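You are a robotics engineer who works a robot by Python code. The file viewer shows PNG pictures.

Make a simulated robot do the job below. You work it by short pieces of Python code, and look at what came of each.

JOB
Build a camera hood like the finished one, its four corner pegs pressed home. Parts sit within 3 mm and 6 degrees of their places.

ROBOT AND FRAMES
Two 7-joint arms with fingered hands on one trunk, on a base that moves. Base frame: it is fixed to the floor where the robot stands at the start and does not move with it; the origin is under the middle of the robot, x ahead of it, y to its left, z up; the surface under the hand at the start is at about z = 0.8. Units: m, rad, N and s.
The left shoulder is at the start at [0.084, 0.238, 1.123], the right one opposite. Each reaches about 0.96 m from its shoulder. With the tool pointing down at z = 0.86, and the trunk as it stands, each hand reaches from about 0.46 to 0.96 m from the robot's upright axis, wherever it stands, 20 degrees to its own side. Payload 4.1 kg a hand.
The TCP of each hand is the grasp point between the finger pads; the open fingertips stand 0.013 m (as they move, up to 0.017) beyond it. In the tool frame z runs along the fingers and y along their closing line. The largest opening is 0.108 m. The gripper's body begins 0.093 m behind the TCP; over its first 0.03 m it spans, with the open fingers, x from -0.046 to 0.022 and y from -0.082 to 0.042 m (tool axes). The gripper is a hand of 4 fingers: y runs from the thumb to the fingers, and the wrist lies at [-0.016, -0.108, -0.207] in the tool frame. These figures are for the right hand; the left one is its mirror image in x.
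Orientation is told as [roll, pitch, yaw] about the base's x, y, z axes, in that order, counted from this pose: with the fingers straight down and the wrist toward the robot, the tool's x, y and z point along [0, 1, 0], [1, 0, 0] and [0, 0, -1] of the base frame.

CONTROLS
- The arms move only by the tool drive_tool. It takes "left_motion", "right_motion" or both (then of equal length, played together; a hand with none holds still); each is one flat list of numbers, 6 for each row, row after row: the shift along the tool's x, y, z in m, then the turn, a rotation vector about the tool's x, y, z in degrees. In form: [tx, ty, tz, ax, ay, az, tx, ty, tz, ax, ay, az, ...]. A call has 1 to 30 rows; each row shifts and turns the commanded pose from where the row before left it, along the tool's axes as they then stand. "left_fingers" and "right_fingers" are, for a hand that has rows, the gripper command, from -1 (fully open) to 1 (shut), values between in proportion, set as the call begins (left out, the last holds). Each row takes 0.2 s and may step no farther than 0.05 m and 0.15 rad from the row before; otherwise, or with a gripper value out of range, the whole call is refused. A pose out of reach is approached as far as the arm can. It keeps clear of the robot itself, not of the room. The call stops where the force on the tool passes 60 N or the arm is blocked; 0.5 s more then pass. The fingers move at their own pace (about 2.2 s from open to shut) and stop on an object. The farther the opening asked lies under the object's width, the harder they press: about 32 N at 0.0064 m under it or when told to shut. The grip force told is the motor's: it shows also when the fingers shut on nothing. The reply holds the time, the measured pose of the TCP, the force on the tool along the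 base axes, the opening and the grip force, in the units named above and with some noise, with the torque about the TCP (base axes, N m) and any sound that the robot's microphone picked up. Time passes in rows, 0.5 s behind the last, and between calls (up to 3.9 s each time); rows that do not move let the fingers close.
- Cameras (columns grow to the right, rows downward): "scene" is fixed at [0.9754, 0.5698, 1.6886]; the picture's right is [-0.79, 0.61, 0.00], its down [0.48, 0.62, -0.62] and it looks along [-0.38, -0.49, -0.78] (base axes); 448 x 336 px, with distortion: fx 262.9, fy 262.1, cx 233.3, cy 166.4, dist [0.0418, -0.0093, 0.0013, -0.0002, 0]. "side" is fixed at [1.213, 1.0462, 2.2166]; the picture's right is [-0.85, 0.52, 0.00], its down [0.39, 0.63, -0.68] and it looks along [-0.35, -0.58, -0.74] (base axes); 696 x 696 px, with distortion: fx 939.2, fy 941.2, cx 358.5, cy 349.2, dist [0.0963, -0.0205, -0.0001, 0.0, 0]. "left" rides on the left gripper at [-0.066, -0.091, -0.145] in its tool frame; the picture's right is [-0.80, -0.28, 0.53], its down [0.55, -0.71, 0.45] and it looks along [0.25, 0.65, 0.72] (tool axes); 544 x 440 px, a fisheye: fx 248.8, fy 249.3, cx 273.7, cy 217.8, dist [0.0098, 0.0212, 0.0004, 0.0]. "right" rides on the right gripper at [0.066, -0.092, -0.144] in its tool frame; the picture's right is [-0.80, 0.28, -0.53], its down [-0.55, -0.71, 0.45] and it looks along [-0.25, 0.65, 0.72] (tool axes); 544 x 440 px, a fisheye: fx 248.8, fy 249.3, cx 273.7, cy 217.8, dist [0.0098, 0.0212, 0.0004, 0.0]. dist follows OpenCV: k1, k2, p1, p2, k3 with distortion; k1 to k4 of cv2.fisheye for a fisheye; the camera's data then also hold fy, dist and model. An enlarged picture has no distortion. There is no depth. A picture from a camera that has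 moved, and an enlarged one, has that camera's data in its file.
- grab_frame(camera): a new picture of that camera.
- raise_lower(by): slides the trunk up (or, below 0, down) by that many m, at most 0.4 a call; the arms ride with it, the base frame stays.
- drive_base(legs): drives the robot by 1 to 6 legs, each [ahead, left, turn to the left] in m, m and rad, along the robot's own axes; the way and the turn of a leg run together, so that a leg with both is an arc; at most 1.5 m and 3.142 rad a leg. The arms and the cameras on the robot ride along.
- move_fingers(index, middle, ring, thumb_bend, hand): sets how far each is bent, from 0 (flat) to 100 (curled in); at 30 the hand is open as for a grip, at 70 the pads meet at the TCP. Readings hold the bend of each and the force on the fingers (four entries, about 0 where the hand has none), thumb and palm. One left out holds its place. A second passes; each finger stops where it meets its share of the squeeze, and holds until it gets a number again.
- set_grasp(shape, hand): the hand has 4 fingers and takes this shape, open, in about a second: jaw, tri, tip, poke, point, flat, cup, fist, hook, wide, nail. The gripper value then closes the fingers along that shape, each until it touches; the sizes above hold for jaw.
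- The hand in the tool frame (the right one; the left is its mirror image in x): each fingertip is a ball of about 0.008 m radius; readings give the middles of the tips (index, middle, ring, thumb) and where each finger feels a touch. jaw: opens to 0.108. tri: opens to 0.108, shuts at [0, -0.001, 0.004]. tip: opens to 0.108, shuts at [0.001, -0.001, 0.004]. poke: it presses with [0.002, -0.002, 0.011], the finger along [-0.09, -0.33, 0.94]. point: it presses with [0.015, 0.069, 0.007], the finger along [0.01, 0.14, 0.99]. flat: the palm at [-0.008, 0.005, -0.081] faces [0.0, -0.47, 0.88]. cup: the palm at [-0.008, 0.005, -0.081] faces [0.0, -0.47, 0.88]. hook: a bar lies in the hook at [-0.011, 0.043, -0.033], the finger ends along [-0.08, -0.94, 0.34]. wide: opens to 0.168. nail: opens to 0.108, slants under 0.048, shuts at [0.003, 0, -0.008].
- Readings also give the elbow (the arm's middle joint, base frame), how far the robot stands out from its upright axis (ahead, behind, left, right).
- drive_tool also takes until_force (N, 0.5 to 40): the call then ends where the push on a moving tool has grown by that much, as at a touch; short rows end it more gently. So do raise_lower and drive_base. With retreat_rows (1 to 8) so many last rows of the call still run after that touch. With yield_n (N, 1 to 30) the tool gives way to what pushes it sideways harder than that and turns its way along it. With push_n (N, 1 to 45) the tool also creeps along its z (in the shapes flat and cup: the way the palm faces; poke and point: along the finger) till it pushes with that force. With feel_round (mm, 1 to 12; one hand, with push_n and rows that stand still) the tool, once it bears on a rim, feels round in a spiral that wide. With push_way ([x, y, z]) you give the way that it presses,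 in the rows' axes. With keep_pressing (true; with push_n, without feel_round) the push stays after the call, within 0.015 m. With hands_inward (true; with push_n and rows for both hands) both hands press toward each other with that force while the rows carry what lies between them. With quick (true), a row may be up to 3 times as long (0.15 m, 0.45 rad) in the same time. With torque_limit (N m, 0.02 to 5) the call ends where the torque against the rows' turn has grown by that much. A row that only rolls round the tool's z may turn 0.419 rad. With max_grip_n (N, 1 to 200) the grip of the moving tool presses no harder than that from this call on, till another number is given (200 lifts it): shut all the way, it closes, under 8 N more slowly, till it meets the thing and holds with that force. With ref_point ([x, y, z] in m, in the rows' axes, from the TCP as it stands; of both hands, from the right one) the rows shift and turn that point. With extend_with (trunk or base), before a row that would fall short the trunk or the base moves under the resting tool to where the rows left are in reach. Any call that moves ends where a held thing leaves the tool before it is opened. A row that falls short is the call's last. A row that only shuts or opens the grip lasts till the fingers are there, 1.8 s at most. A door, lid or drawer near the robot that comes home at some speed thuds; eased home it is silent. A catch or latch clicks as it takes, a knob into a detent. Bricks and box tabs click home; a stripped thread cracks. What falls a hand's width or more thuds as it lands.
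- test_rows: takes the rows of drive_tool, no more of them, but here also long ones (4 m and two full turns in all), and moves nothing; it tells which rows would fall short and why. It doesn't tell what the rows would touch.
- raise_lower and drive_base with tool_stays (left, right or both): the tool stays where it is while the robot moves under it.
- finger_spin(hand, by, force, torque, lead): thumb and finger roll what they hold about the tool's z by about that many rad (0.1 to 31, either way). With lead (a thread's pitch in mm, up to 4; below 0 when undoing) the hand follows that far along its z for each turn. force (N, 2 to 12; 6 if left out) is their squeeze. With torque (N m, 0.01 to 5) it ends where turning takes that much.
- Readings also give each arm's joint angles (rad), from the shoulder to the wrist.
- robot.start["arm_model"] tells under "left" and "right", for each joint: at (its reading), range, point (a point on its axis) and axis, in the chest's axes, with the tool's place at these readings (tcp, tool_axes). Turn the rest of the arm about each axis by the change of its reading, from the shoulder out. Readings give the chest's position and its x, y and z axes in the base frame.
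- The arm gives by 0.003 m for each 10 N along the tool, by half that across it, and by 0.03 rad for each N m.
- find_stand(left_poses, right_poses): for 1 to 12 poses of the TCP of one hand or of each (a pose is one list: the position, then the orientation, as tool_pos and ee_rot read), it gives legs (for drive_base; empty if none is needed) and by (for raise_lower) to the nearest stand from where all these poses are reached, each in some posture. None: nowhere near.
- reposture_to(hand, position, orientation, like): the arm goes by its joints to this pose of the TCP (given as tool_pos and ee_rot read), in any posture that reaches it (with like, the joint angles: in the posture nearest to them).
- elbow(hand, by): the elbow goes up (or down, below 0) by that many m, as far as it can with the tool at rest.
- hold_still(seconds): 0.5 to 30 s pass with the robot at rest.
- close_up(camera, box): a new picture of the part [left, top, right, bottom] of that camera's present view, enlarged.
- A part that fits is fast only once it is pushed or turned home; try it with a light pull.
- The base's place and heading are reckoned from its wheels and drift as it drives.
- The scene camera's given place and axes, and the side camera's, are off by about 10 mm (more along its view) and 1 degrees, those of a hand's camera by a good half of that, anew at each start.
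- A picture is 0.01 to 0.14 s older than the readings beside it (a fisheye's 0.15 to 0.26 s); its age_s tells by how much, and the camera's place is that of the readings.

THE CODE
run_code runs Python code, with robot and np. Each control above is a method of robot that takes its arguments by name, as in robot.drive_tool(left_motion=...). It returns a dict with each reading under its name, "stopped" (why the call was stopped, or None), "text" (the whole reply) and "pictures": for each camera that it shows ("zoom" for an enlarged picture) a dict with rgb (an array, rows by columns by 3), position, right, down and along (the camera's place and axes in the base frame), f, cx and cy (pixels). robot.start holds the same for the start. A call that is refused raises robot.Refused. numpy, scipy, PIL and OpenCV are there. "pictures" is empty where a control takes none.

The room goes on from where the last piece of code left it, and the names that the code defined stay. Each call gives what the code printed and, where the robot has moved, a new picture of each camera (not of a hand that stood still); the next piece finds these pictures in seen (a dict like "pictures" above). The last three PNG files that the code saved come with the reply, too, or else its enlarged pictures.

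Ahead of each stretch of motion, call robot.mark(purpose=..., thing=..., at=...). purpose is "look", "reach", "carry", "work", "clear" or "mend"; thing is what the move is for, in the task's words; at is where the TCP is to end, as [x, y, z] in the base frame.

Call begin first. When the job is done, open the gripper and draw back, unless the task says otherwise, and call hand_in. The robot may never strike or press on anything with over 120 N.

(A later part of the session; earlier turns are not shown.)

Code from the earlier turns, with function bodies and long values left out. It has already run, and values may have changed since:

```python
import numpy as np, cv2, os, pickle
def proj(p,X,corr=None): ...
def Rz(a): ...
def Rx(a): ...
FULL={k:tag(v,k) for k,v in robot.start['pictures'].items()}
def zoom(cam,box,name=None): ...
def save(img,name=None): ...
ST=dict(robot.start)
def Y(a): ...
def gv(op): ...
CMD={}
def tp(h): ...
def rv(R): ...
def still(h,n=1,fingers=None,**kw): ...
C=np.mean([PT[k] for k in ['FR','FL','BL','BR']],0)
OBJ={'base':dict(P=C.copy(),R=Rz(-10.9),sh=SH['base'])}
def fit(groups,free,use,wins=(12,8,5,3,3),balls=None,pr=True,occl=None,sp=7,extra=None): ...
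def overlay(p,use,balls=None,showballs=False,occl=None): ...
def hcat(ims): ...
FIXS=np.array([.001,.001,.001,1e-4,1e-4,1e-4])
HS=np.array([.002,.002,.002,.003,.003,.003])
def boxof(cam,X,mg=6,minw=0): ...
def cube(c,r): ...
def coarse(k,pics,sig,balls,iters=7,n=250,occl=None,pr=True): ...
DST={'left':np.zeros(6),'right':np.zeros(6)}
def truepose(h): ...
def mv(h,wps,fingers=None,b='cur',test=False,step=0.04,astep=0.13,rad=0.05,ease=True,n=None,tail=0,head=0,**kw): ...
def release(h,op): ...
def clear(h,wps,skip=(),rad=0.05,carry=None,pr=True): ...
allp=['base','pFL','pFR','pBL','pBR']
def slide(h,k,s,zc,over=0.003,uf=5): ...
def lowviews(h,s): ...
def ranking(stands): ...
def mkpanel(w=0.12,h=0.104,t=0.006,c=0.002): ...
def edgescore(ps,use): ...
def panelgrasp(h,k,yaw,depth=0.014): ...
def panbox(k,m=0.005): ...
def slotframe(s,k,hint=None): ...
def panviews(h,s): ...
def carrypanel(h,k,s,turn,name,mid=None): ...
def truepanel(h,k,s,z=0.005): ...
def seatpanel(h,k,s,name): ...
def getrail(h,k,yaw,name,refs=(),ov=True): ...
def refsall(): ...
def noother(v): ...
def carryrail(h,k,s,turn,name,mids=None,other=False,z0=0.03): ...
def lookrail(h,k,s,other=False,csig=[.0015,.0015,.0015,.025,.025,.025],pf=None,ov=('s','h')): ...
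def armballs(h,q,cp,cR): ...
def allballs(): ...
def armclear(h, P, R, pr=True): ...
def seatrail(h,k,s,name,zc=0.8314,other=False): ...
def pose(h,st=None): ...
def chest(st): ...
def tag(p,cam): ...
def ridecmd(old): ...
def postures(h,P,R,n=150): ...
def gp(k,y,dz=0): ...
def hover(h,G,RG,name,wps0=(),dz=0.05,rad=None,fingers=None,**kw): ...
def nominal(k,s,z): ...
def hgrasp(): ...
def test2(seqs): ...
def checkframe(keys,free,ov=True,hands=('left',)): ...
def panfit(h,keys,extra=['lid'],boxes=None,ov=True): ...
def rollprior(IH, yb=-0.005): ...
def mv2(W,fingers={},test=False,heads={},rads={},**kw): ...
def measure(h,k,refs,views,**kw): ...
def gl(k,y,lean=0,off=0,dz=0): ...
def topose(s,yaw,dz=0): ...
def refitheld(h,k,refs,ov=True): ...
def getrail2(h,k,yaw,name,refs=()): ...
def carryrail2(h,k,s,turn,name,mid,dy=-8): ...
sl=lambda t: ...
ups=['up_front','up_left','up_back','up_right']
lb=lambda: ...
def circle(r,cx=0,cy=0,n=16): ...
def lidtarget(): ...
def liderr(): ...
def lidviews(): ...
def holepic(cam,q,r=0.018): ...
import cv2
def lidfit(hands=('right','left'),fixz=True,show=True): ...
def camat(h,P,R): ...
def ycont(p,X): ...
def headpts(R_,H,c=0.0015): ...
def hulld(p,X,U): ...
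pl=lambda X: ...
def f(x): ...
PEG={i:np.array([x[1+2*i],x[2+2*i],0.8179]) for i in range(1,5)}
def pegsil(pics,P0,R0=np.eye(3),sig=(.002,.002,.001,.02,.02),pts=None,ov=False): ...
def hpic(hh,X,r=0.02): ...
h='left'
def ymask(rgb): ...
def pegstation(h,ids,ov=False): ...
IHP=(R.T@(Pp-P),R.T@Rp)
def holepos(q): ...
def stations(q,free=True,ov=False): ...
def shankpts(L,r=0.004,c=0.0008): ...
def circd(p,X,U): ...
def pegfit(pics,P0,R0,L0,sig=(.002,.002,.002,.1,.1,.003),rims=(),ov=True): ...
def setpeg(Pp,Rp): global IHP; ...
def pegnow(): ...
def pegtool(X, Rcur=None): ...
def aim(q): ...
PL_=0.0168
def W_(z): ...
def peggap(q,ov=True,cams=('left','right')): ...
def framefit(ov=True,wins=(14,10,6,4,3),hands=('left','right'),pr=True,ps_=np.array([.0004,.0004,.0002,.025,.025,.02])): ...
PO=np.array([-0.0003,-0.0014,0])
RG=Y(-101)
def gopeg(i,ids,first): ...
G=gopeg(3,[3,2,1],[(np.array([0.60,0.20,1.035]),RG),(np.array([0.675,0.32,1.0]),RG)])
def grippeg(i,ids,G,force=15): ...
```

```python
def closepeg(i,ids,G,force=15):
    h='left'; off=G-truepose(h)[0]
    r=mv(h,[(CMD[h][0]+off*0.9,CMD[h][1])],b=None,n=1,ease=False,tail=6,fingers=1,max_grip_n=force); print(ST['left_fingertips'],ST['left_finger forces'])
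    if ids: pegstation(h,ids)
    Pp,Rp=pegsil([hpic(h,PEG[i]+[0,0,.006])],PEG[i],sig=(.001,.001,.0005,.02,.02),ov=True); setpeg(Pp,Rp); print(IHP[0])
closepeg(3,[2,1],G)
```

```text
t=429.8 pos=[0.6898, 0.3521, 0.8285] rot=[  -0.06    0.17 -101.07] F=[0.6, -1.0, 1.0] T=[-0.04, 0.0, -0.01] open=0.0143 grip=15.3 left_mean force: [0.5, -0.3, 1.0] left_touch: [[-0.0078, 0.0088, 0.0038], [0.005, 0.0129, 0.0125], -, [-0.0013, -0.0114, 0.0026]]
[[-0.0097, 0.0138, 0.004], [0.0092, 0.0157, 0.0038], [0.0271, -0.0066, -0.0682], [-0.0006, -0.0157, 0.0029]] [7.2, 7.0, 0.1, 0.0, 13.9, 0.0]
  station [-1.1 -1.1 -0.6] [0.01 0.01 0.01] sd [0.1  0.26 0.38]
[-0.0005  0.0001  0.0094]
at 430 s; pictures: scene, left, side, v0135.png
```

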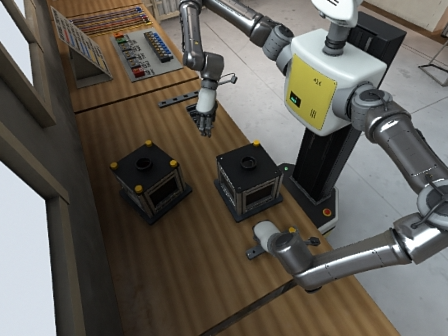

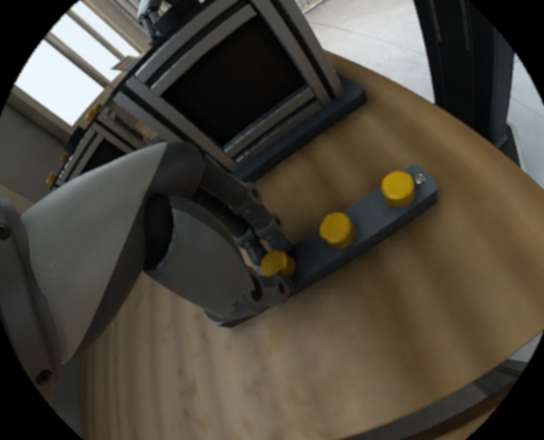

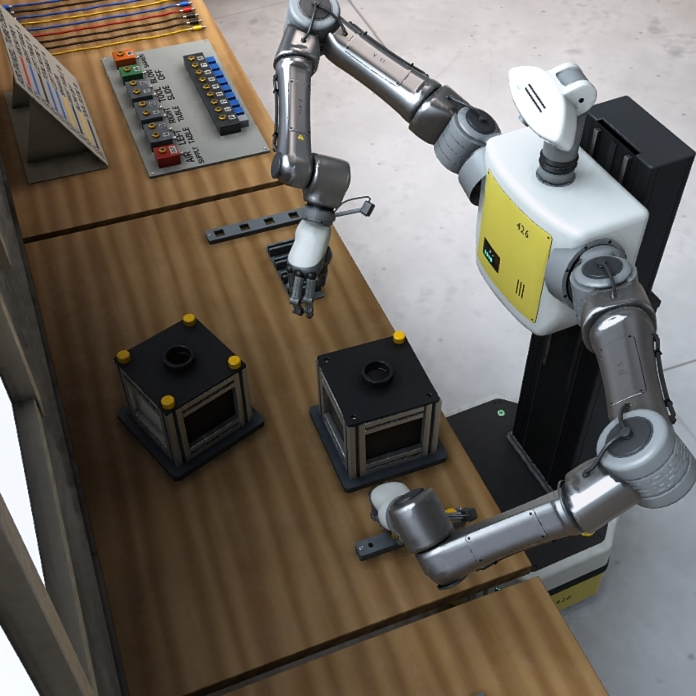

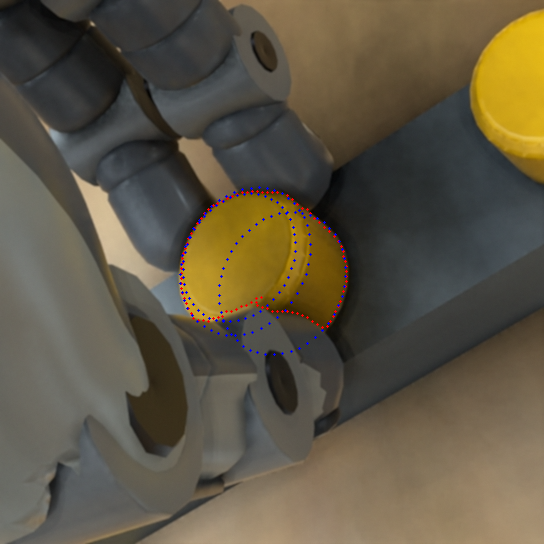

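```python
P,R=truepose(h); q='pBL'; A=aim(q)
T=A+[0,0,PL_+0.010]; Ph=T-RG@IHP[0]
robot.mark(purpose='carry',thing='corner peg',at=list(map(float,Ph)))
c0=CMD[h][0].copy()
r=mv(h,[(c0+[0,0,0.0045],CMD[h][1])],b=None,n=2,ease=False,tail=1); print(ST['left_fingertips'],ST['left_finger forces'])
assert min(ST['left_finger forces'][:2])>3 and ST['left_opening']>0.011
r=mv(h,[(c0+[0,0,0.028],CMD[h][1])],b=None,step=0.008,ease=False); print(ST['left_fingertips'],ST['left_finger forces'])
save(hpic(h,truepose(h)[0]+[0,0,-0.012],0.02)['rgb'])
```

```text
t=430.9 pos=[0.6898, 0.3534, 0.833] rot=[   0.17   -0.29 -100.61] F=[-1.5, 0.3, -0.2] T=[-0.01, -0.02, 0.01] open=0.0135 grip=15.1 left_touch: [[-0.0063, 0.0093, 0.0041], [0.0057, 0.0083, 0.0028], -, [-0.0013, -0.0101, 0.0029]]
[[-0.0098, 0.0134, 0.0055], [0.0085, 0.0137, 0.0018], [0.0279, -0.004, -0.0707], [-0.0006, -0.0157, 0.0029]] [9.1, 5.2, 0.0, 0.0, 13.2, 0.0]
t=432.0 pos=[0.6895, 0.3527, 0.8568] rot=[   0.17   -0.29 -100.61] F=[0.8, 0.4, -0.7] T=[-0.02, -0.02, 0.0] open=0.0134 grip=15.1 left_touch: [[-0.0069, 0.01, 0.0038], [0.0067, 0.0084, 0.0027], -, [-0.0014, -0.01, 0.0023]]
[[-0.0098, 0.0134, 0.0055], [0.0085, 0.0137, 0.0018], [0.0279, -0.004, -0.0707], [-0.0006, -0.0157, 0.0029]] [9.2, 5.1, 0.1, 0.1, 13.2, 0.0]
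at 432 s; pictures: scene, left, side, v0136.png
```

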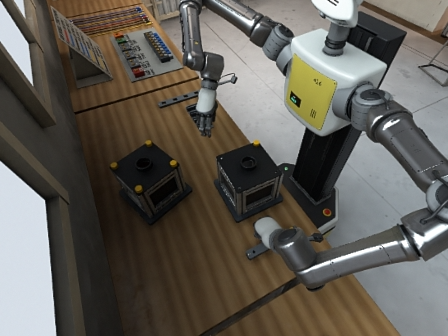

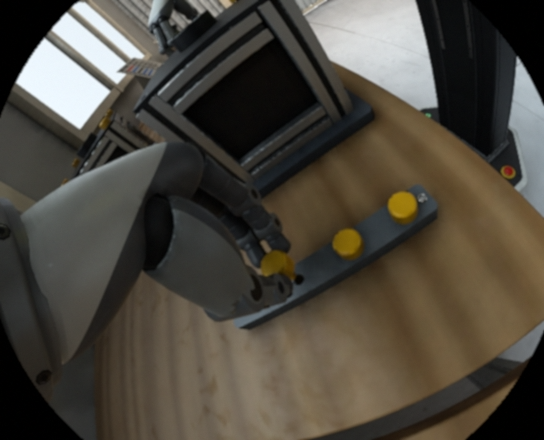

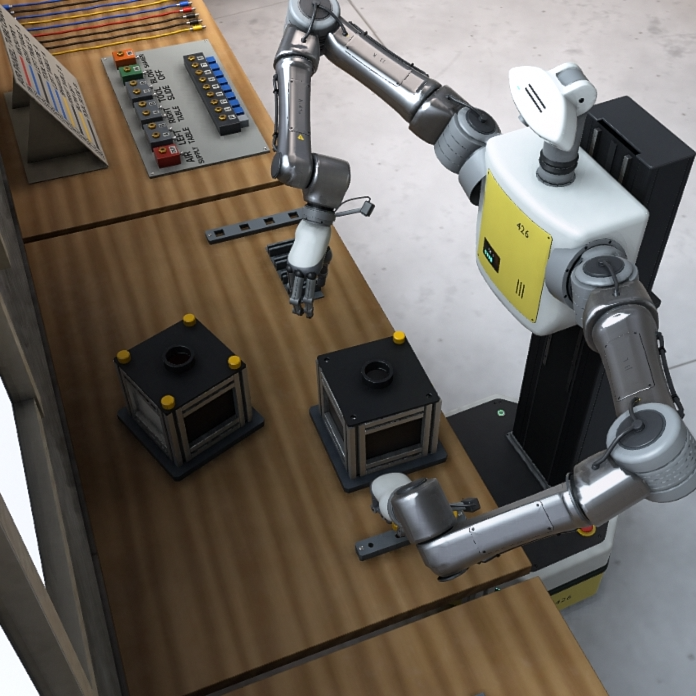

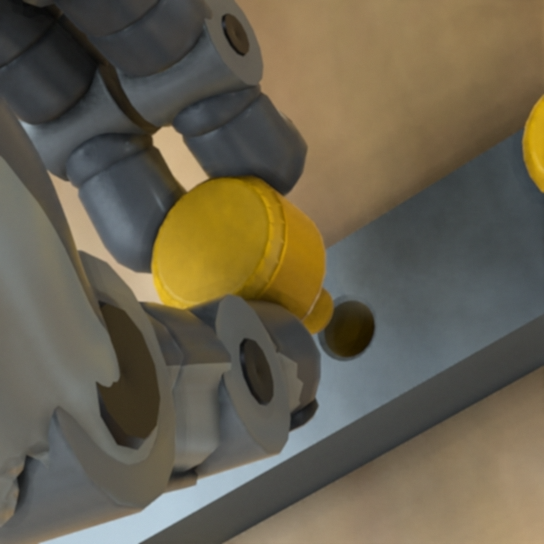

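```python
def carrypeg(q,mids):
    h='left'; A=aim(q); P,R=truepose(h); Rt=Rx(-3.0)@RG; Ph=A+[0,0,PL_+0.010]-Rt@IHP[0]
    wps=[(np.array(m),RG) for m in mids]+[(Ph+[0,0,0.03],Rt),(Ph,Rt)]; rad=[0.05]*len(mids)+[0.022]
    c=clear(h,wps,rad=rad); assert c>-0.003 and mv(h,wps+[(Ph-[0,0,0.028],Rt)],rad=rad+[0.001],test=True)
    robot.mark(purpose='carry',thing='corner peg',at=list(map(float,Ph)))
    r=mv(h,wps,rad=rad,tail=1); assert not r['stopped']; print(ST['left_finger forces'])
    DST['left']=np.array([-.0015,-.001,0,0,0,0])
P,R=truepose(h)
carrypeg('pBL',[np.r_[P[0],P[1]-0.01,1.02]])
X=truepose(h)[0]+[0,0,-0.02]
print(proj(FULL['right'],np.array([X,aim('pBL')])))
save(hcat([hpic('left',X,0.018)['rgb'],hpic('right',X,0.03)['rgb'],zoom('scene',boxof('scene',cube(X,0.03),minw=60))['rgb']]))
```

```text
clearance lid:22(@31/24) pegbar:23(@0/24) pBL:27(@31/24) up_back:28(@31/24)
11 rows: every row is in reach
t=435.4 pos=[0.6834, 0.2001, 1.0071] rot=[   0.57   -2.58 -101.13] F=[0.6, 0.1, 0.1] T=[-0.05, 0.02, 0.01] open=0.0125 grip=15.0 left_touch: [[-0.0076, 0.0088, 0.0041], [0.0061, 0.0077, 0.0045], -, [-0.0005, -0.0093, 0.0023]]
[10.5, 3.8, 0.1, 0.0, 13.0, 0.0]
[[236.7791   9.4054]
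 [231.7272  19.4588]]
at 435 s; pictures: scene, left, side, v0137.png
```

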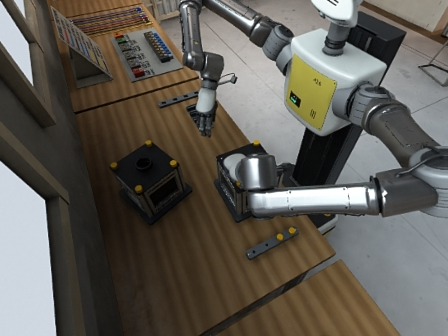

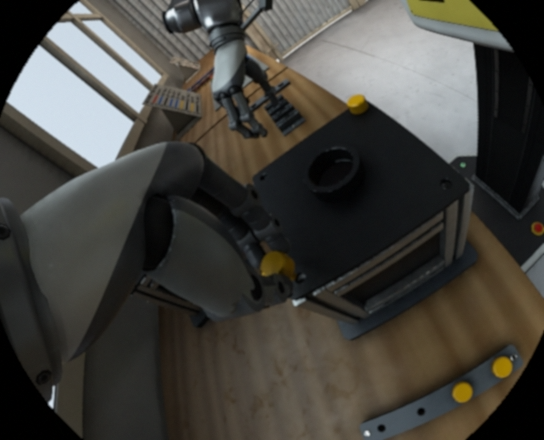

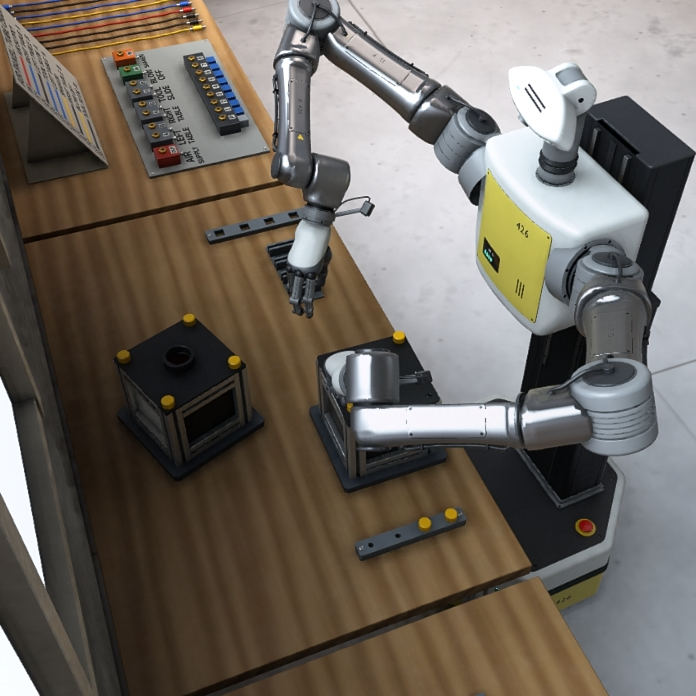

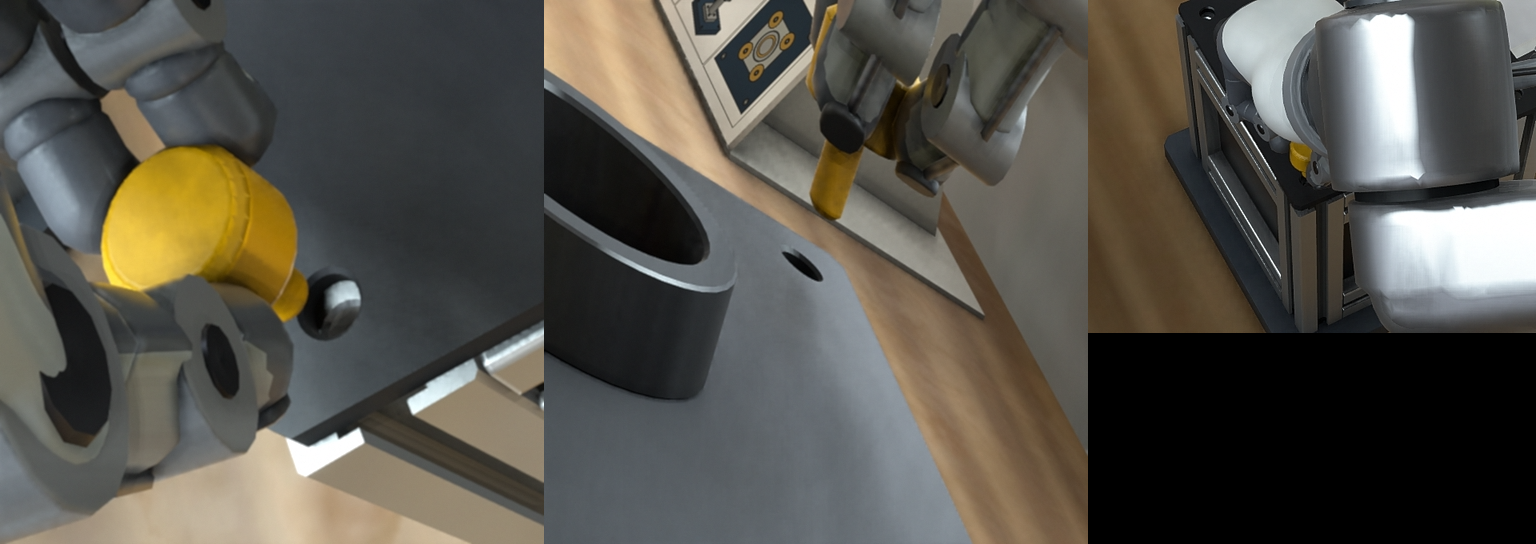

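```python
def framefit2(corners,wins=(12,8,5,3,3),ov=True,co=True):
    B=allballs(); top=cube(OBJ['base']['P']+[0,0,0.14],[.088,.088,.025]); al=np.vstack([top,cube(OBJ['base']['P'],[.1,.1,0])])
    cb=lambda q_: cube(OBJ[q_]['P']+[0,0,0.13],[.022,.022,0.028])
    g={'s':([zoom('side',boxof('side',al,minw=116))],C,FIXS*np.array([.3,.3,.3,1,1,1])),'c':([zoom('scene',boxof('scene',al))],C,FIXS*0.3,np.array([-.001,-.0003,0,0,0,0]))}
    for hh in corners: g['cam'+hh]=([zoom(hh,boxof(hh,al))]+[zoom(hh,boxof(hh,cb(q_))) for q_ in corners[hh]],tp(hh)[0],HS*np.array([1,1,1,.5,.5,.5]),DST[hh])
    ps,res=fit(g,{},['base','lid']+[q_ for q_ in OBJ if q_.startswith('lo_')],wins=(14,8,5),balls=B,pr=False,sp=9)
    g={k_:v[:3]+(res[k_],) for k_,v in g.items()}
    if co:
        for q_ in allp[1:]: coarse(q_,sum(ps.values(),[]),np.array([.0002,.0002,.0001,.012,.012,.008]),B,pr=False)
    fr={'lid':np.array([.002,.002,.0003,.003,.003,.015]),**{q_:np.array([.0003,.0003,.0002,.015,.015,.015]) for q_ in allp[1:]},**{q_:np.array([.002,.002,.0005,.01,.004,.015]) for q_ in ups}}
    ps,res=fit(g,fr,refsall()+['lid'],wins=wins[1:],balls=B,pr=False,sp=9)
    for hh in corners: DST[hh]=res['cam'+hh]; print('  ',hh,np.round(DST[hh][:3]*1000,1),np.round(np.degrees(DST[hh][3:]),2))
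    Rb_=OBJ['base']['R']; O=OBJ['base']['P']
    for q_ in allp[1:]: print('  ',q_,'top',np.round(Rb_.T@(OBJ[q_]['P']+OBJ[q_]['R'][:,2]*0.149-O)*1000,1),'hole',np.round(Rb_.T@(holepos(q_)[0]-O)*1000,1))
    for q_ in ups+['lid']: print('  ',q_,np.round(Rb_.T@(OBJ[q_]['P']-O)*1000,1),end='')
    print(np.round(rv(Rb_.T@OBJ['lid']['R']),2))
    if ov: save(hcat([overlay(p,['lid']+allp,B) for hh in corners for p in ps['cam'+hh][1:]][:4]))
    return ps
OBJ['pBL']['R']=Rx(-0.9)@OBJ['pBL']['R']
ps=framefit2({'left':['pBL','pFL'],'right':['pBR','pFR']})
```

```text
left [-0.8 -3.7  1.1] [-0.02 -0.   -0.01]
   right [-1.4 -1.1 -0.9] [-0.05  0.01 -0.04]
   pFL top [-70.6  70.1 149.6] hole [-67.4  69.9 154. ]
   pFR top [-70.  -70.7 149.2] hole [-69.7 -70.1 153.9]
   pBL top [ 73.4  70.4 149.2] hole [ 72.6  67.5 154.7]
   pBR top [ 73.2 -69.8 149.3] hole [ 70.2 -72.5 154.5]
   up_front [-68.6   0.8 133.6]   up_left [  3.1  70.1 133.7]   up_back [ 68.9   1.2 133.5]   up_right [ -0.1 -70.3 133.6]   lid [  1.4  -1.3 154.3][ 0.06 -0.26 -0.97]
at 435 s; pictures: none, as the robot has not moved
```

```python
def lookpeg(sig=(.0015,.0015,.001,.08,.08,.0002),ov=True,cams=('left','right')):
    P,R=truepose('left'); pics=[hpic('left',P+[0,0,-0.012],0.014)]+([hpic('right',P+[0,0,-0.018],0.016)] if 'right' in cams else [])
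    Pp,Rp,L=pegfit(pics,*pegnow(),0.0168,sig=sig,ov=ov); setpeg(Pp,Rp); return Pp,Rp,Pp-Rp[:,2]*L
IHP=(IHP[0],IHP[1])
Pp,Rp,tip=lookpeg(); hl,bo=holepos('pBL'); print('tip-hole',np.round((tip-hl)*1000,1),IHP[0])
```

```text
peg [0.6845 0.1939 0.9964] tilt [-13.4   2.    0.1] L 16.8 sd [0.09 0.09 0.09 0.2 ] [0.6 0.7] cost 120.0
tip-hole [ 1.6 -6.   9. ] [0.0007 0.0025 0.012 ]
at 435 s; pictures: v0139.png
```

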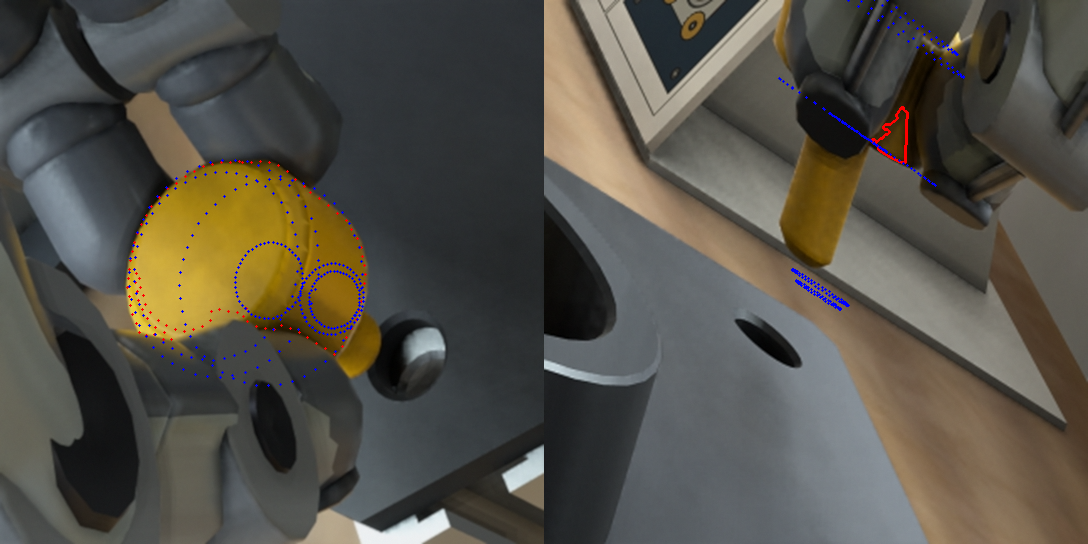

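```python
def ycont(p,X,rad=0.022):
    m,sat=ymask(p['rgb']); m=cv2.morphologyEx(cv2.morphologyEx(m,cv2.MORPH_OPEN,np.ones((3,3),np.uint8)),cv2.MORPH_CLOSE,np.ones((7,7),np.uint8))
    n,lab=cv2.connectedComponents(m); u=proj(p,np.array([X]))[0]; sc=np.abs(proj(p,np.array([X])+np.eye(3)*0.001)-u).max()*1000; out=[]
    for i in range(1,n):
        ys,xs=np.nonzero(lab==i)
        if len(xs)<250 or np.hypot(xs.mean()-u[0],ys.mean()-u[1])>rad*sc: continue
        out.append(max(cv2.findContours((lab==i).astype(np.uint8),cv2.RETR_EXTERNAL,cv2.CHAIN_APPROX_NONE)[0],key=len)[:,0].astype(float))
    if not out: return np.zeros((0,2))
    c=np.vstack(out); H_,W_x=m.shape; c=c[(c[:,0]>1)&(c[:,1]>1)&(c[:,0]<W_x-2)&(c[:,1]<H_-2)]
    return c[::max(1,len(c)//110)]
P,R=truepose('left'); IHP=(np.array([-0.0005,0.0,0.0097]),R.T@Rx(1.0))
Pp,Rp,tip=lookpeg(); print('tip-hole',np.round((tip-hl)*1000,1),IHP[0])
```

```text
peg [0.6843 0.1968 0.9984] tilt [ 1.2 -1.8  0. ] L 16.9 sd [0.06 0.09 0.08 0.11] [0.4 0.3] cost 81.3
tip-hole [ 2.5  1.1 10.4] [-0.0001 -0.0002  0.0099]
at 435 s; pictures: v0140.png
```

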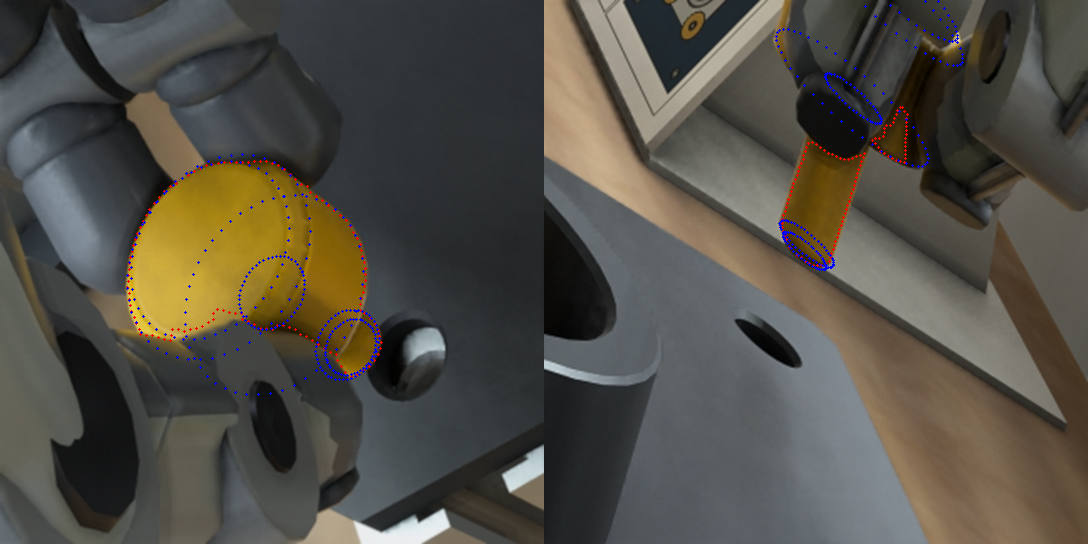

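```python
q='pBL'; hl,bo=holepos(q); A=np.r_[hl[:2]+0.12*(bo[:2]-hl[:2]),0.9707]
W=pegtool(A+[0,0,PL_+0.003])
mv(h,[W],n=2,astep=0.03,tail=1)
stations(q,free=False)
Pp,Rp,tip=lookpeg(sig=(.001,.001,.001,.012,.012,.0002)); print('tip-aim',np.round((tip-A)*1000,1),IHP[0],ST['left_finger forces'])
```

```text
t=436.7 pos=[0.6815, 0.1983, 0.9998] rot=[  -1.03   -4.24 -101.18] F=[-0.5, -0.1, 0.1] T=[0.03, 0.01, 0.03] open=0.0124 grip=14.8 left_touch: [[-0.0068, 0.0089, 0.0043], [0.0058, 0.008, 0.0039], -, [-0.0009, -0.0111, 0.0034]]
   left [-1.4 -1.1 -0.3] [ 0.   -0.02 -0.09]   right [-1.5 -0.8 -0.9] [-0.03  0.02 -0.04]  lid err [-0.05 -1.31  1.24] [ 0.06 -0.26 -1.13]
  peg [0.6815 0.1973 0.9896] tilt [-0.1 -0.1 -0. ] L 16.8 sd [0.07 0.1  0.08 0.11] [0.4 0.3] cost 92.3
tip-aim [-1.   0.9  2.2] [-0.0001 -0.0001  0.0099] [10.7, 3.6, 0.0, 0.1, 13.2, 0.0]
at 437 s; pictures: scene, left, side, v0141.png
```

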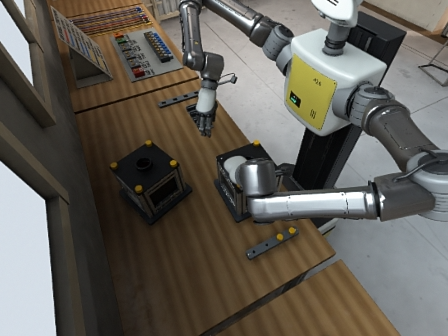

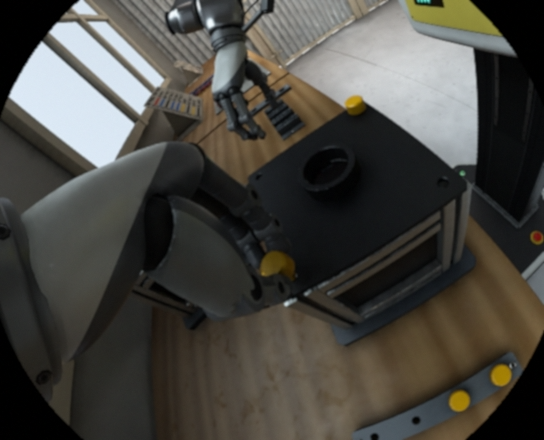

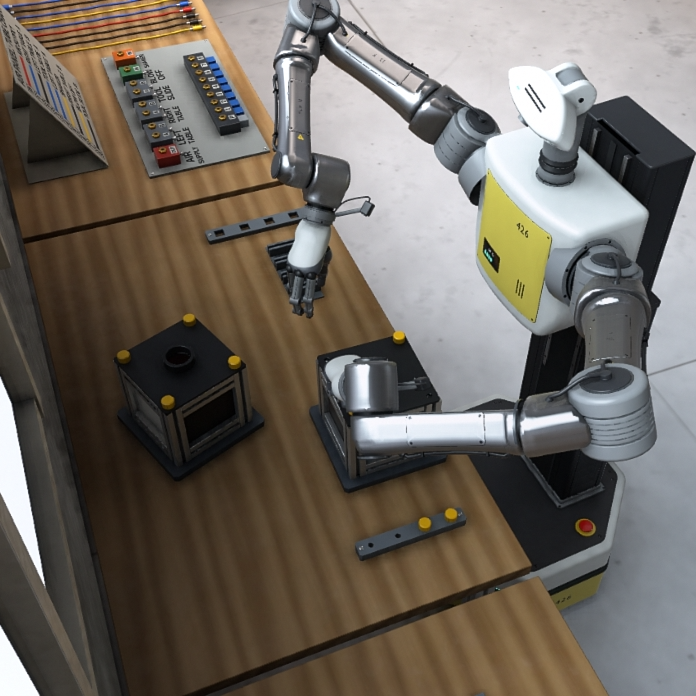

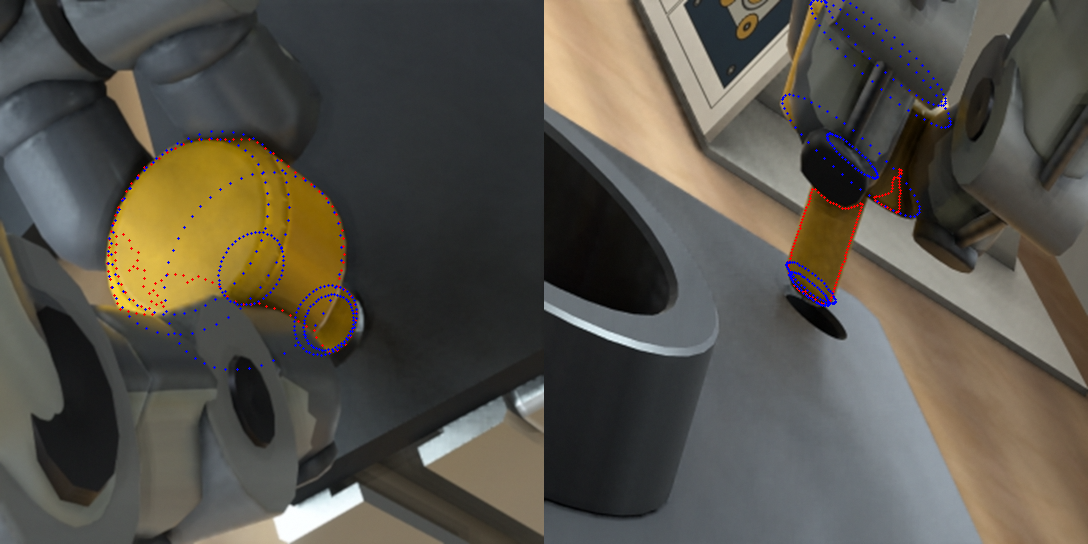

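```python
Rc=truepose(h)[1]
def Wt_(xy,z): return (np.r_[xy[:2],0.9707+z+PL_]-Rc@IHP[0],Rc)
wps=[Wt_(A,0.0008),Wt_(A,-0.003),Wt_(bo,-0.0038),Wt_(bo,-0.0135)]
robot.mark(purpose='work',thing='corner peg',at=list(map(float,wps[-1][0])))
r=mv(h,wps,step=0.0016,rad=0.0004,ease=False,until_force=5)
OBJ['lid']['P']=OBJ['lid']['P']+[0,0.0015,0]; OBJ['lid']['R']=Rz(0.4)@OBJ['lid']['R']
ps=framefit2({'left':['pBL','pFL'],'right':['pBR']},co=False,ov=False)
P,R=truepose(h); pics=[hpic('left',P+[0,0,-0.008],0.014),hpic('right',P+[0,0,-0.012],0.016)]
Pp,Rp=pegsil(pics,*pegnow(),sig=(.001,.001,.001,.02,.02),ov=True); print('underside over lid %.1f'%((Pp[2]-0.9707)*1000),np.round(OBJ['base']['R'].T@(Pp-OBJ['base']['P'])*1000,1),rv(Rp))
```

```text
t=439.9 pos=[0.6837, 0.2014, 0.9865] rot=[  -1.03   -4.24 -101.18] F=[-0.5, -0.6, 0.4] T=[-0.03, -0.01, -0.02] open=0.0143 grip=15.1 left_touch: [[-0.0084, 0.0089, 0.0038], [0.0057, 0.0083, 0.0042], -, [-0.0006, -0.0104, 0.0031]] stopped in row 12 (left hand): the force on the tool changed by as much as was asked; the commanded pose now lies on the row's line, as far along as t
   left [-0.4 -3.3  0.7] [-0.    0.   -0.02]
   right [-0.8 -0.7 -1.3] [-0.05 -0.02 -0.03]
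   pFL top [-70.4  70.5 149.6] hole [-67.8  70.5 154.1]
   pFR top [-68.5 -70.1 149.2] hole [-68.  -69.5 154. ]
   pBL top [ 73.2  70.3 149.2] hole [ 72.2  70.3 154.6]
   pBR top [ 72.9 -69.6 149.2] hole [ 72.  -69.7 154.5]
   up_front [-67.9   0.8 133.6]   up_left [  2.8  70.6 133.7]   up_back [ 68.7   1.2 133.5]   up_right [  1.6 -70.6 133.9]   lid [  2.1   0.4 154.3][ 0.03 -0.22 -0.09]
underside over lid 2.5 [ 76.   67.2 156.8] [-1.2867 -2.1346 -0.0597]
at 440 s; pictures: scene, left, side, v0142.png
```

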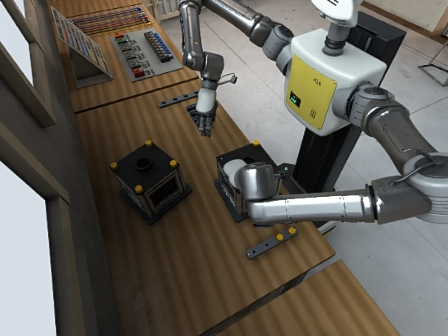

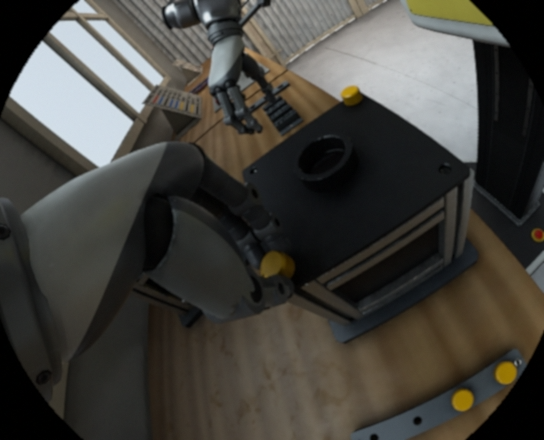

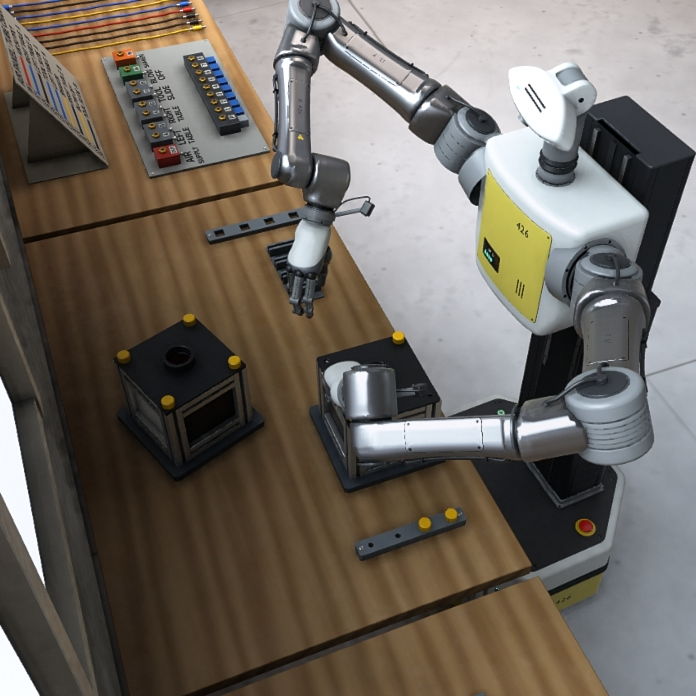

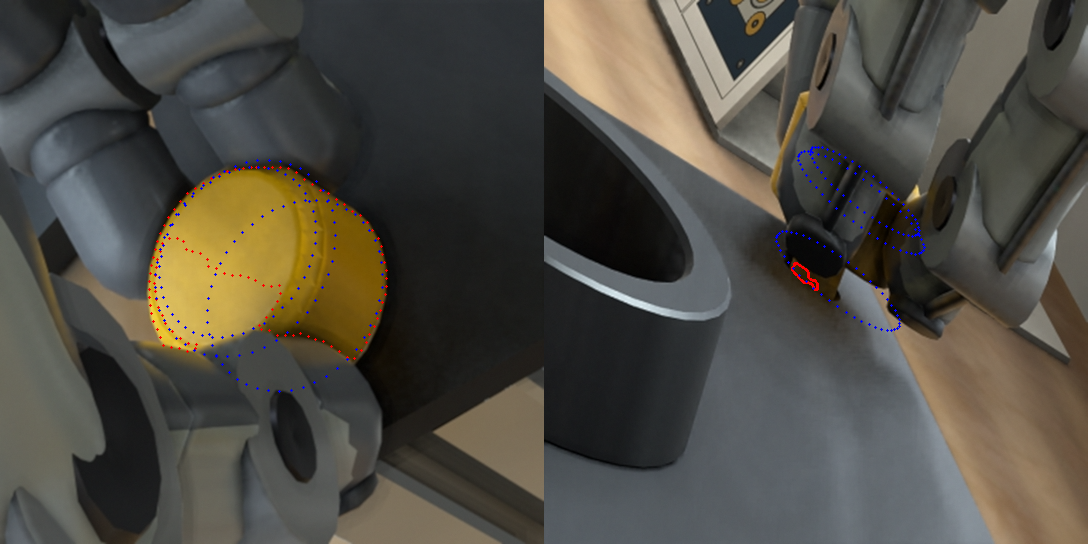

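```python
P,R=truepose(h)
robot.mark(purpose='clear',thing='corner peg',at=list(map(float,P+[0,0,0.04])))
assert release(h,0.032)
G=gopeg(2,[2,1],[(P+[0,0,0.045],R),(np.array([0.65,0.335,1.01]),RG)])
pegstation(h,[2,1]); print('to go',np.round((G-truepose(h)[0])*1000,1))
r=mv(h,[(G+[0,0,0.0005],RG)],step=0.014,tail=1)
pegstation(h,[2,1],ov=True); off=G-truepose(h)[0]; print('  off',np.round(off*1000,1))
```

```text
t=441.6 pos=[0.6839, 0.2016, 0.9863] rot=[  -1.03   -4.24 -101.18] F=[0.0, 0.1, -0.9] T=[-0.01, 0.0, -0.01] open=0.0333 grip=0.1 left_mean force: [-0.39, -0.25, 0.21]
  released True [0.1, 0.1, 0.0, 0.1, 0.0, 0.0]
  clearance lid:14(@0/42) pBL:19(@0/0) up_back:20(@0/42) up_left:23(@0/24)
10 rows: every row is in reach
t=444.1 pos=[0.6399, 0.3611, 0.8637] rot=[   0.11   -0.11 -101.01] F=[0.3, -0.1, -0.2] T=[0.0, 0.04, 0.0] open=0.0333 grip=0.0
  station [-1.2  0.  -1.9] [ 0.   -0.04 -0.04] sd [0.12 0.23 0.36]
to go [  0.7  -0.8 -32.4]
t=445.3 pos=[0.6385, 0.3593, 0.8324] rot=[   0.06   -0.11 -100.9 ] F=[-0.2, 0.4, 0.3] T=[0.01, 0.01, -0.03] open=0.0333 grip=0.1
  station [-0.8  0.7 -1. ] [0.01 0.   0.04] sd [0.07 0.19 0.28]
  off [ 1.7  0.4 -2. ]
at 445 s; pictures: scene, left, side, v0143.png
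```

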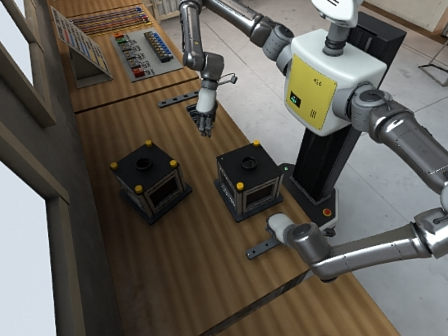

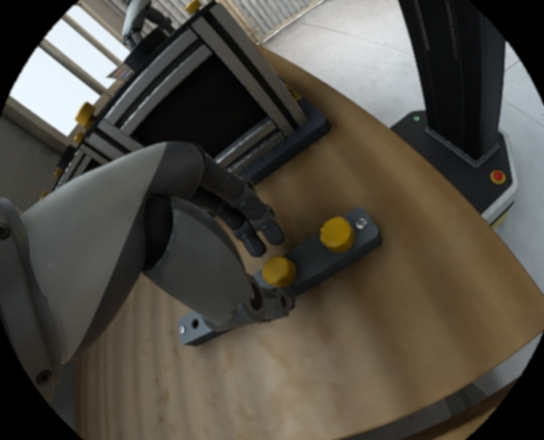

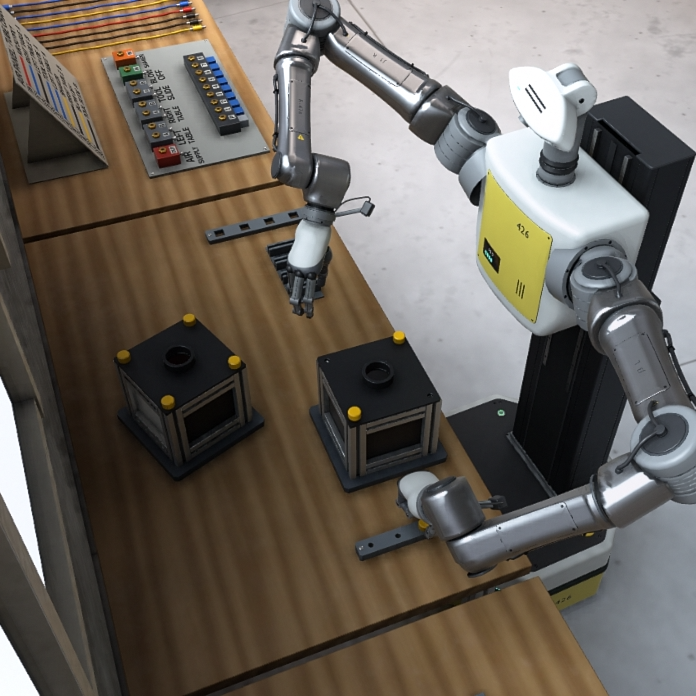

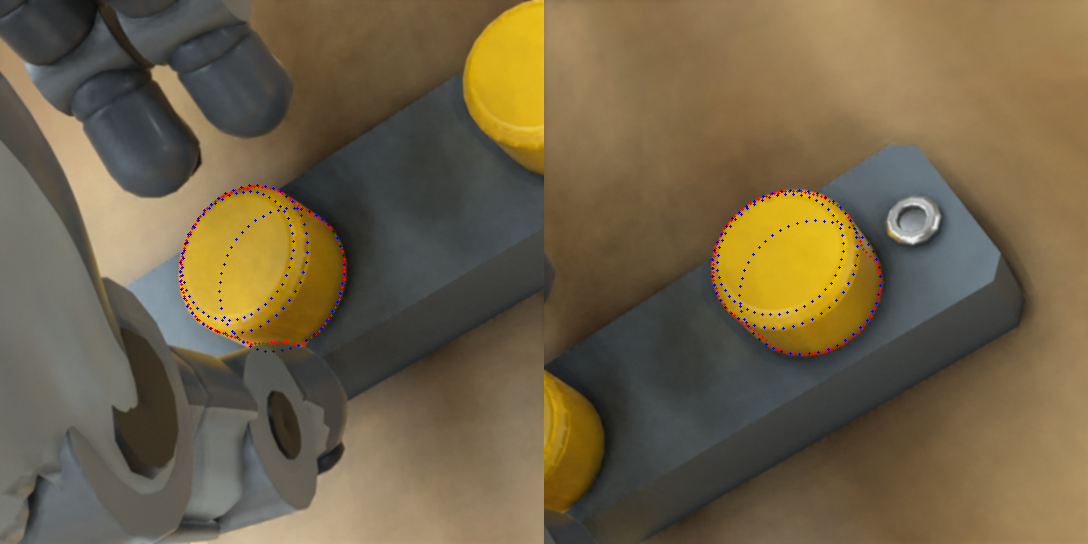

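```python
def closepeg(i,ids,G,force=15,extra=0.0015):
    h='left'; off=G-truepose(h)[0]; off[2]=min(0,off[2]+extra)
    r=mv(h,[(CMD[h][0]+off*0.9,CMD[h][1])],b=None,n=1,ease=False,tail=6,fingers=1,max_grip_n=force); print(ST['left_fingertips'],ST['left_finger forces'])
    if ids: pegstation(h,ids)
    Pp,Rp=pegsil([hpic(h,PEG[i]+[0,0,.006])],PEG[i],sig=(.001,.001,.0005,.02,.02),ov=True); setpeg(Pp,Rp); print(IHP[0])
closepeg(2,[2,1],G,force=14)
```

```text
t=447.2 pos=[0.6404, 0.3612, 0.8307] rot=[   0.11   -0.11 -100.9 ] F=[0.6, -0.2, -1.0] T=[-0.03, -0.03, 0.03] open=0.0154 grip=9.9 left_mean force: [0.28, 0.19, -0.06] left_touch: [[-0.0061, 0.0104, 0.0053], [0.0062, 0.0077, 0.0041], -, [-0.0013, -0.0097, 0.0033]]
[[-0.0096, 0.015, 0.0046], [0.009, 0.0121, 0.0034], [0.0274, -0.007, -0.0656], [0.0002, -0.0155, 0.0033]] [4.5, 3.8, 0.1, 0.0, 8.2, 0.0]
  station [-0.3  0.5 -0.2] [0.02 0.08 0.2 ] sd [0.09 0.31 0.42]
[-0.001   0.0001  0.0119]
at 447 s; pictures: scene, left, side, v0144.png
```

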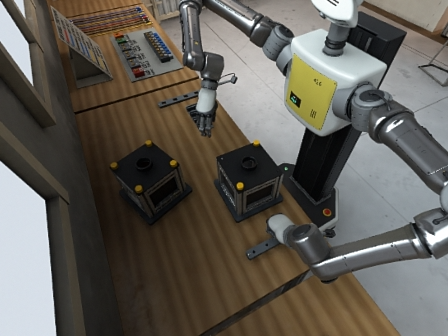

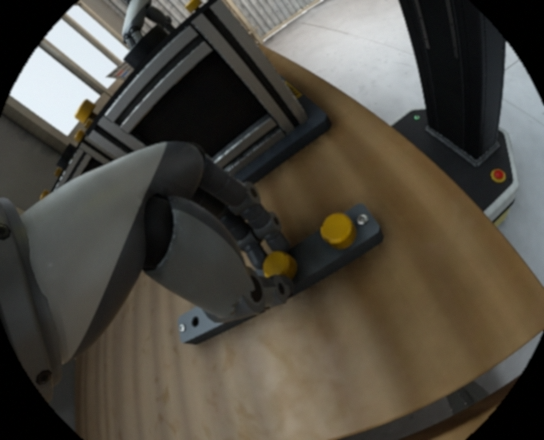

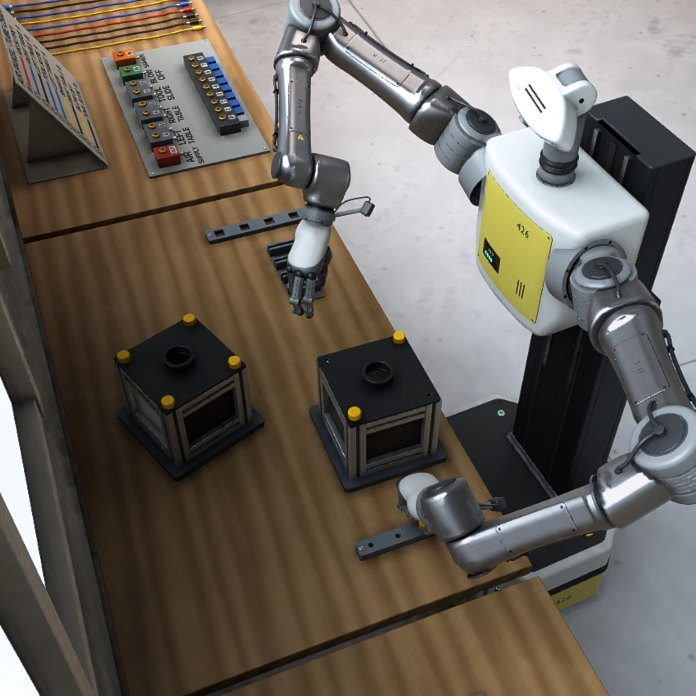

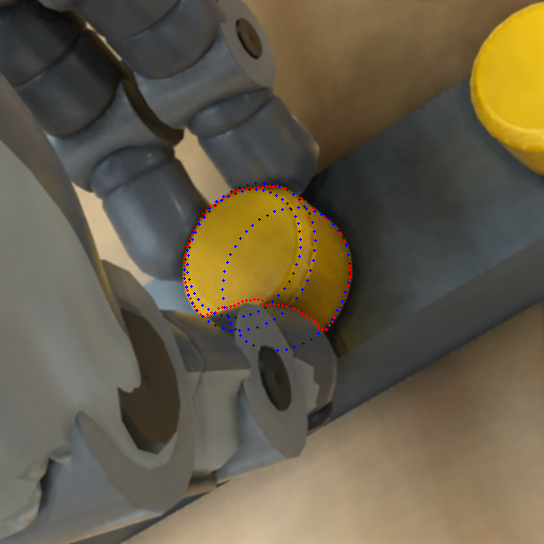

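```python
def liftpeg(q):
    h='left'; robot.mark(purpose='carry',thing='corner peg',at=list(map(float,aim(q)+[0,0,0.038])))
    r=mv(h,[(CMD[h][0]+[0,0,0.026],CMD[h][1])],b=None,step=0.008,ease=False,head=1); print(ST['left_fingertips'],ST['left_finger forces'])
    assert min(ST['left_finger forces'][:2])>2 and ST['left_opening']>0.011
liftpeg('pBR'); P,R=truepose(h)
carrypeg('pBR',[np.r_[P[0],P[1]-0.03,1.04],np.array([0.65,0.15,1.045])])
ps=framefit2({'left':['pBR','pBL'],'right':['pBR','pFR']},co=False,ov=False)
P,R=truepose('left'); IHP=(IHP[0],R.T@Rx(0.5))
Pp,Rp,tip=lookpeg(); hl,bo=holepos('pBR'); print('tip-hole',np.round((tip-hl)*1000,1),IHP[0])
```

```text
t=448.7 pos=[0.6407, 0.3618, 0.8565] rot=[  -0.34    0.11 -100.9 ] F=[-0.5, 0.7, -0.1] T=[0.03, -0.02, 0.02] open=0.0143 grip=9.5 left_touch: [[-0.0071, 0.0099, 0.0047], [0.0068, 0.0078, 0.0045], -, [-0.0012, -0.0102, 0.0037]]
[[-0.0096, 0.015, 0.0046], [0.009, 0.0121, 0.0034], [0.0278, -0.0038, -0.0701], [0.0, -0.017, 0.0032]] [4.3, 4.1, 0.0, 0.0, 7.8, 0.0]
  clearance pegbar:24(@0/24) lid:25(@46/0) pBR:30(@46/24) up_back:31(@46/0)
14 rows: every row is in reach
t=452.2 pos=[0.6569, 0.0611, 1.0114] rot=[   0.74   -2.64 -101.13] F=[-0.3, 0.2, 0.1] T=[-0.03, 0.02, 0.01] open=0.0147 grip=14.0 left_touch: [[-0.0076, 0.0095, 0.0035], [0.0055, 0.0079, 0.0037], -, [-0.0002, -0.0093, 0.0028]]
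[7.5, 6.2, 0.0, 0.0, 11.8, 0.0]
   left [-1.8 -1.9 -0.1] [ 0.    0.01 -0.  ]
   right [-0.2 -1.1  0.1] [-0.07 -0.    0.05]
   pFL top [-70.8  70.7 149.6] hole [-68.6  70.5 154. ]
   pFR top [-69.8 -70.3 149.2] hole [-68.9 -69.5 153.9]
   pBL top [ 71.3  70.4 149.3] hole [ 71.4  70.2 154.4]
   pBR top [ 72.6 -69.7 149.2] hole [ 71.1 -69.8 154.4]
   up_front [-67.9   0.8 133.6]   up_left [  1.7  71.  133.8]   up_back [ 67.7   1.2 133.5]   up_right [  0.3 -70.4 133.9]   lid [  1.3   0.3 154.2][ 0.02 -0.18 -0.12]
  peg [0.6559 0.0598 1.0001] tilt [-1.1 -2.3  0. ] L 16.9 sd [0.06 0.1  0.07 0.13] [0.5 0.4] cost 75.8
tip-hole [ 1.8 -2.1 12.5] [-0.001  -0.0002  0.0112]
at 452 s; pictures: scene, left, side, v0145.png
```

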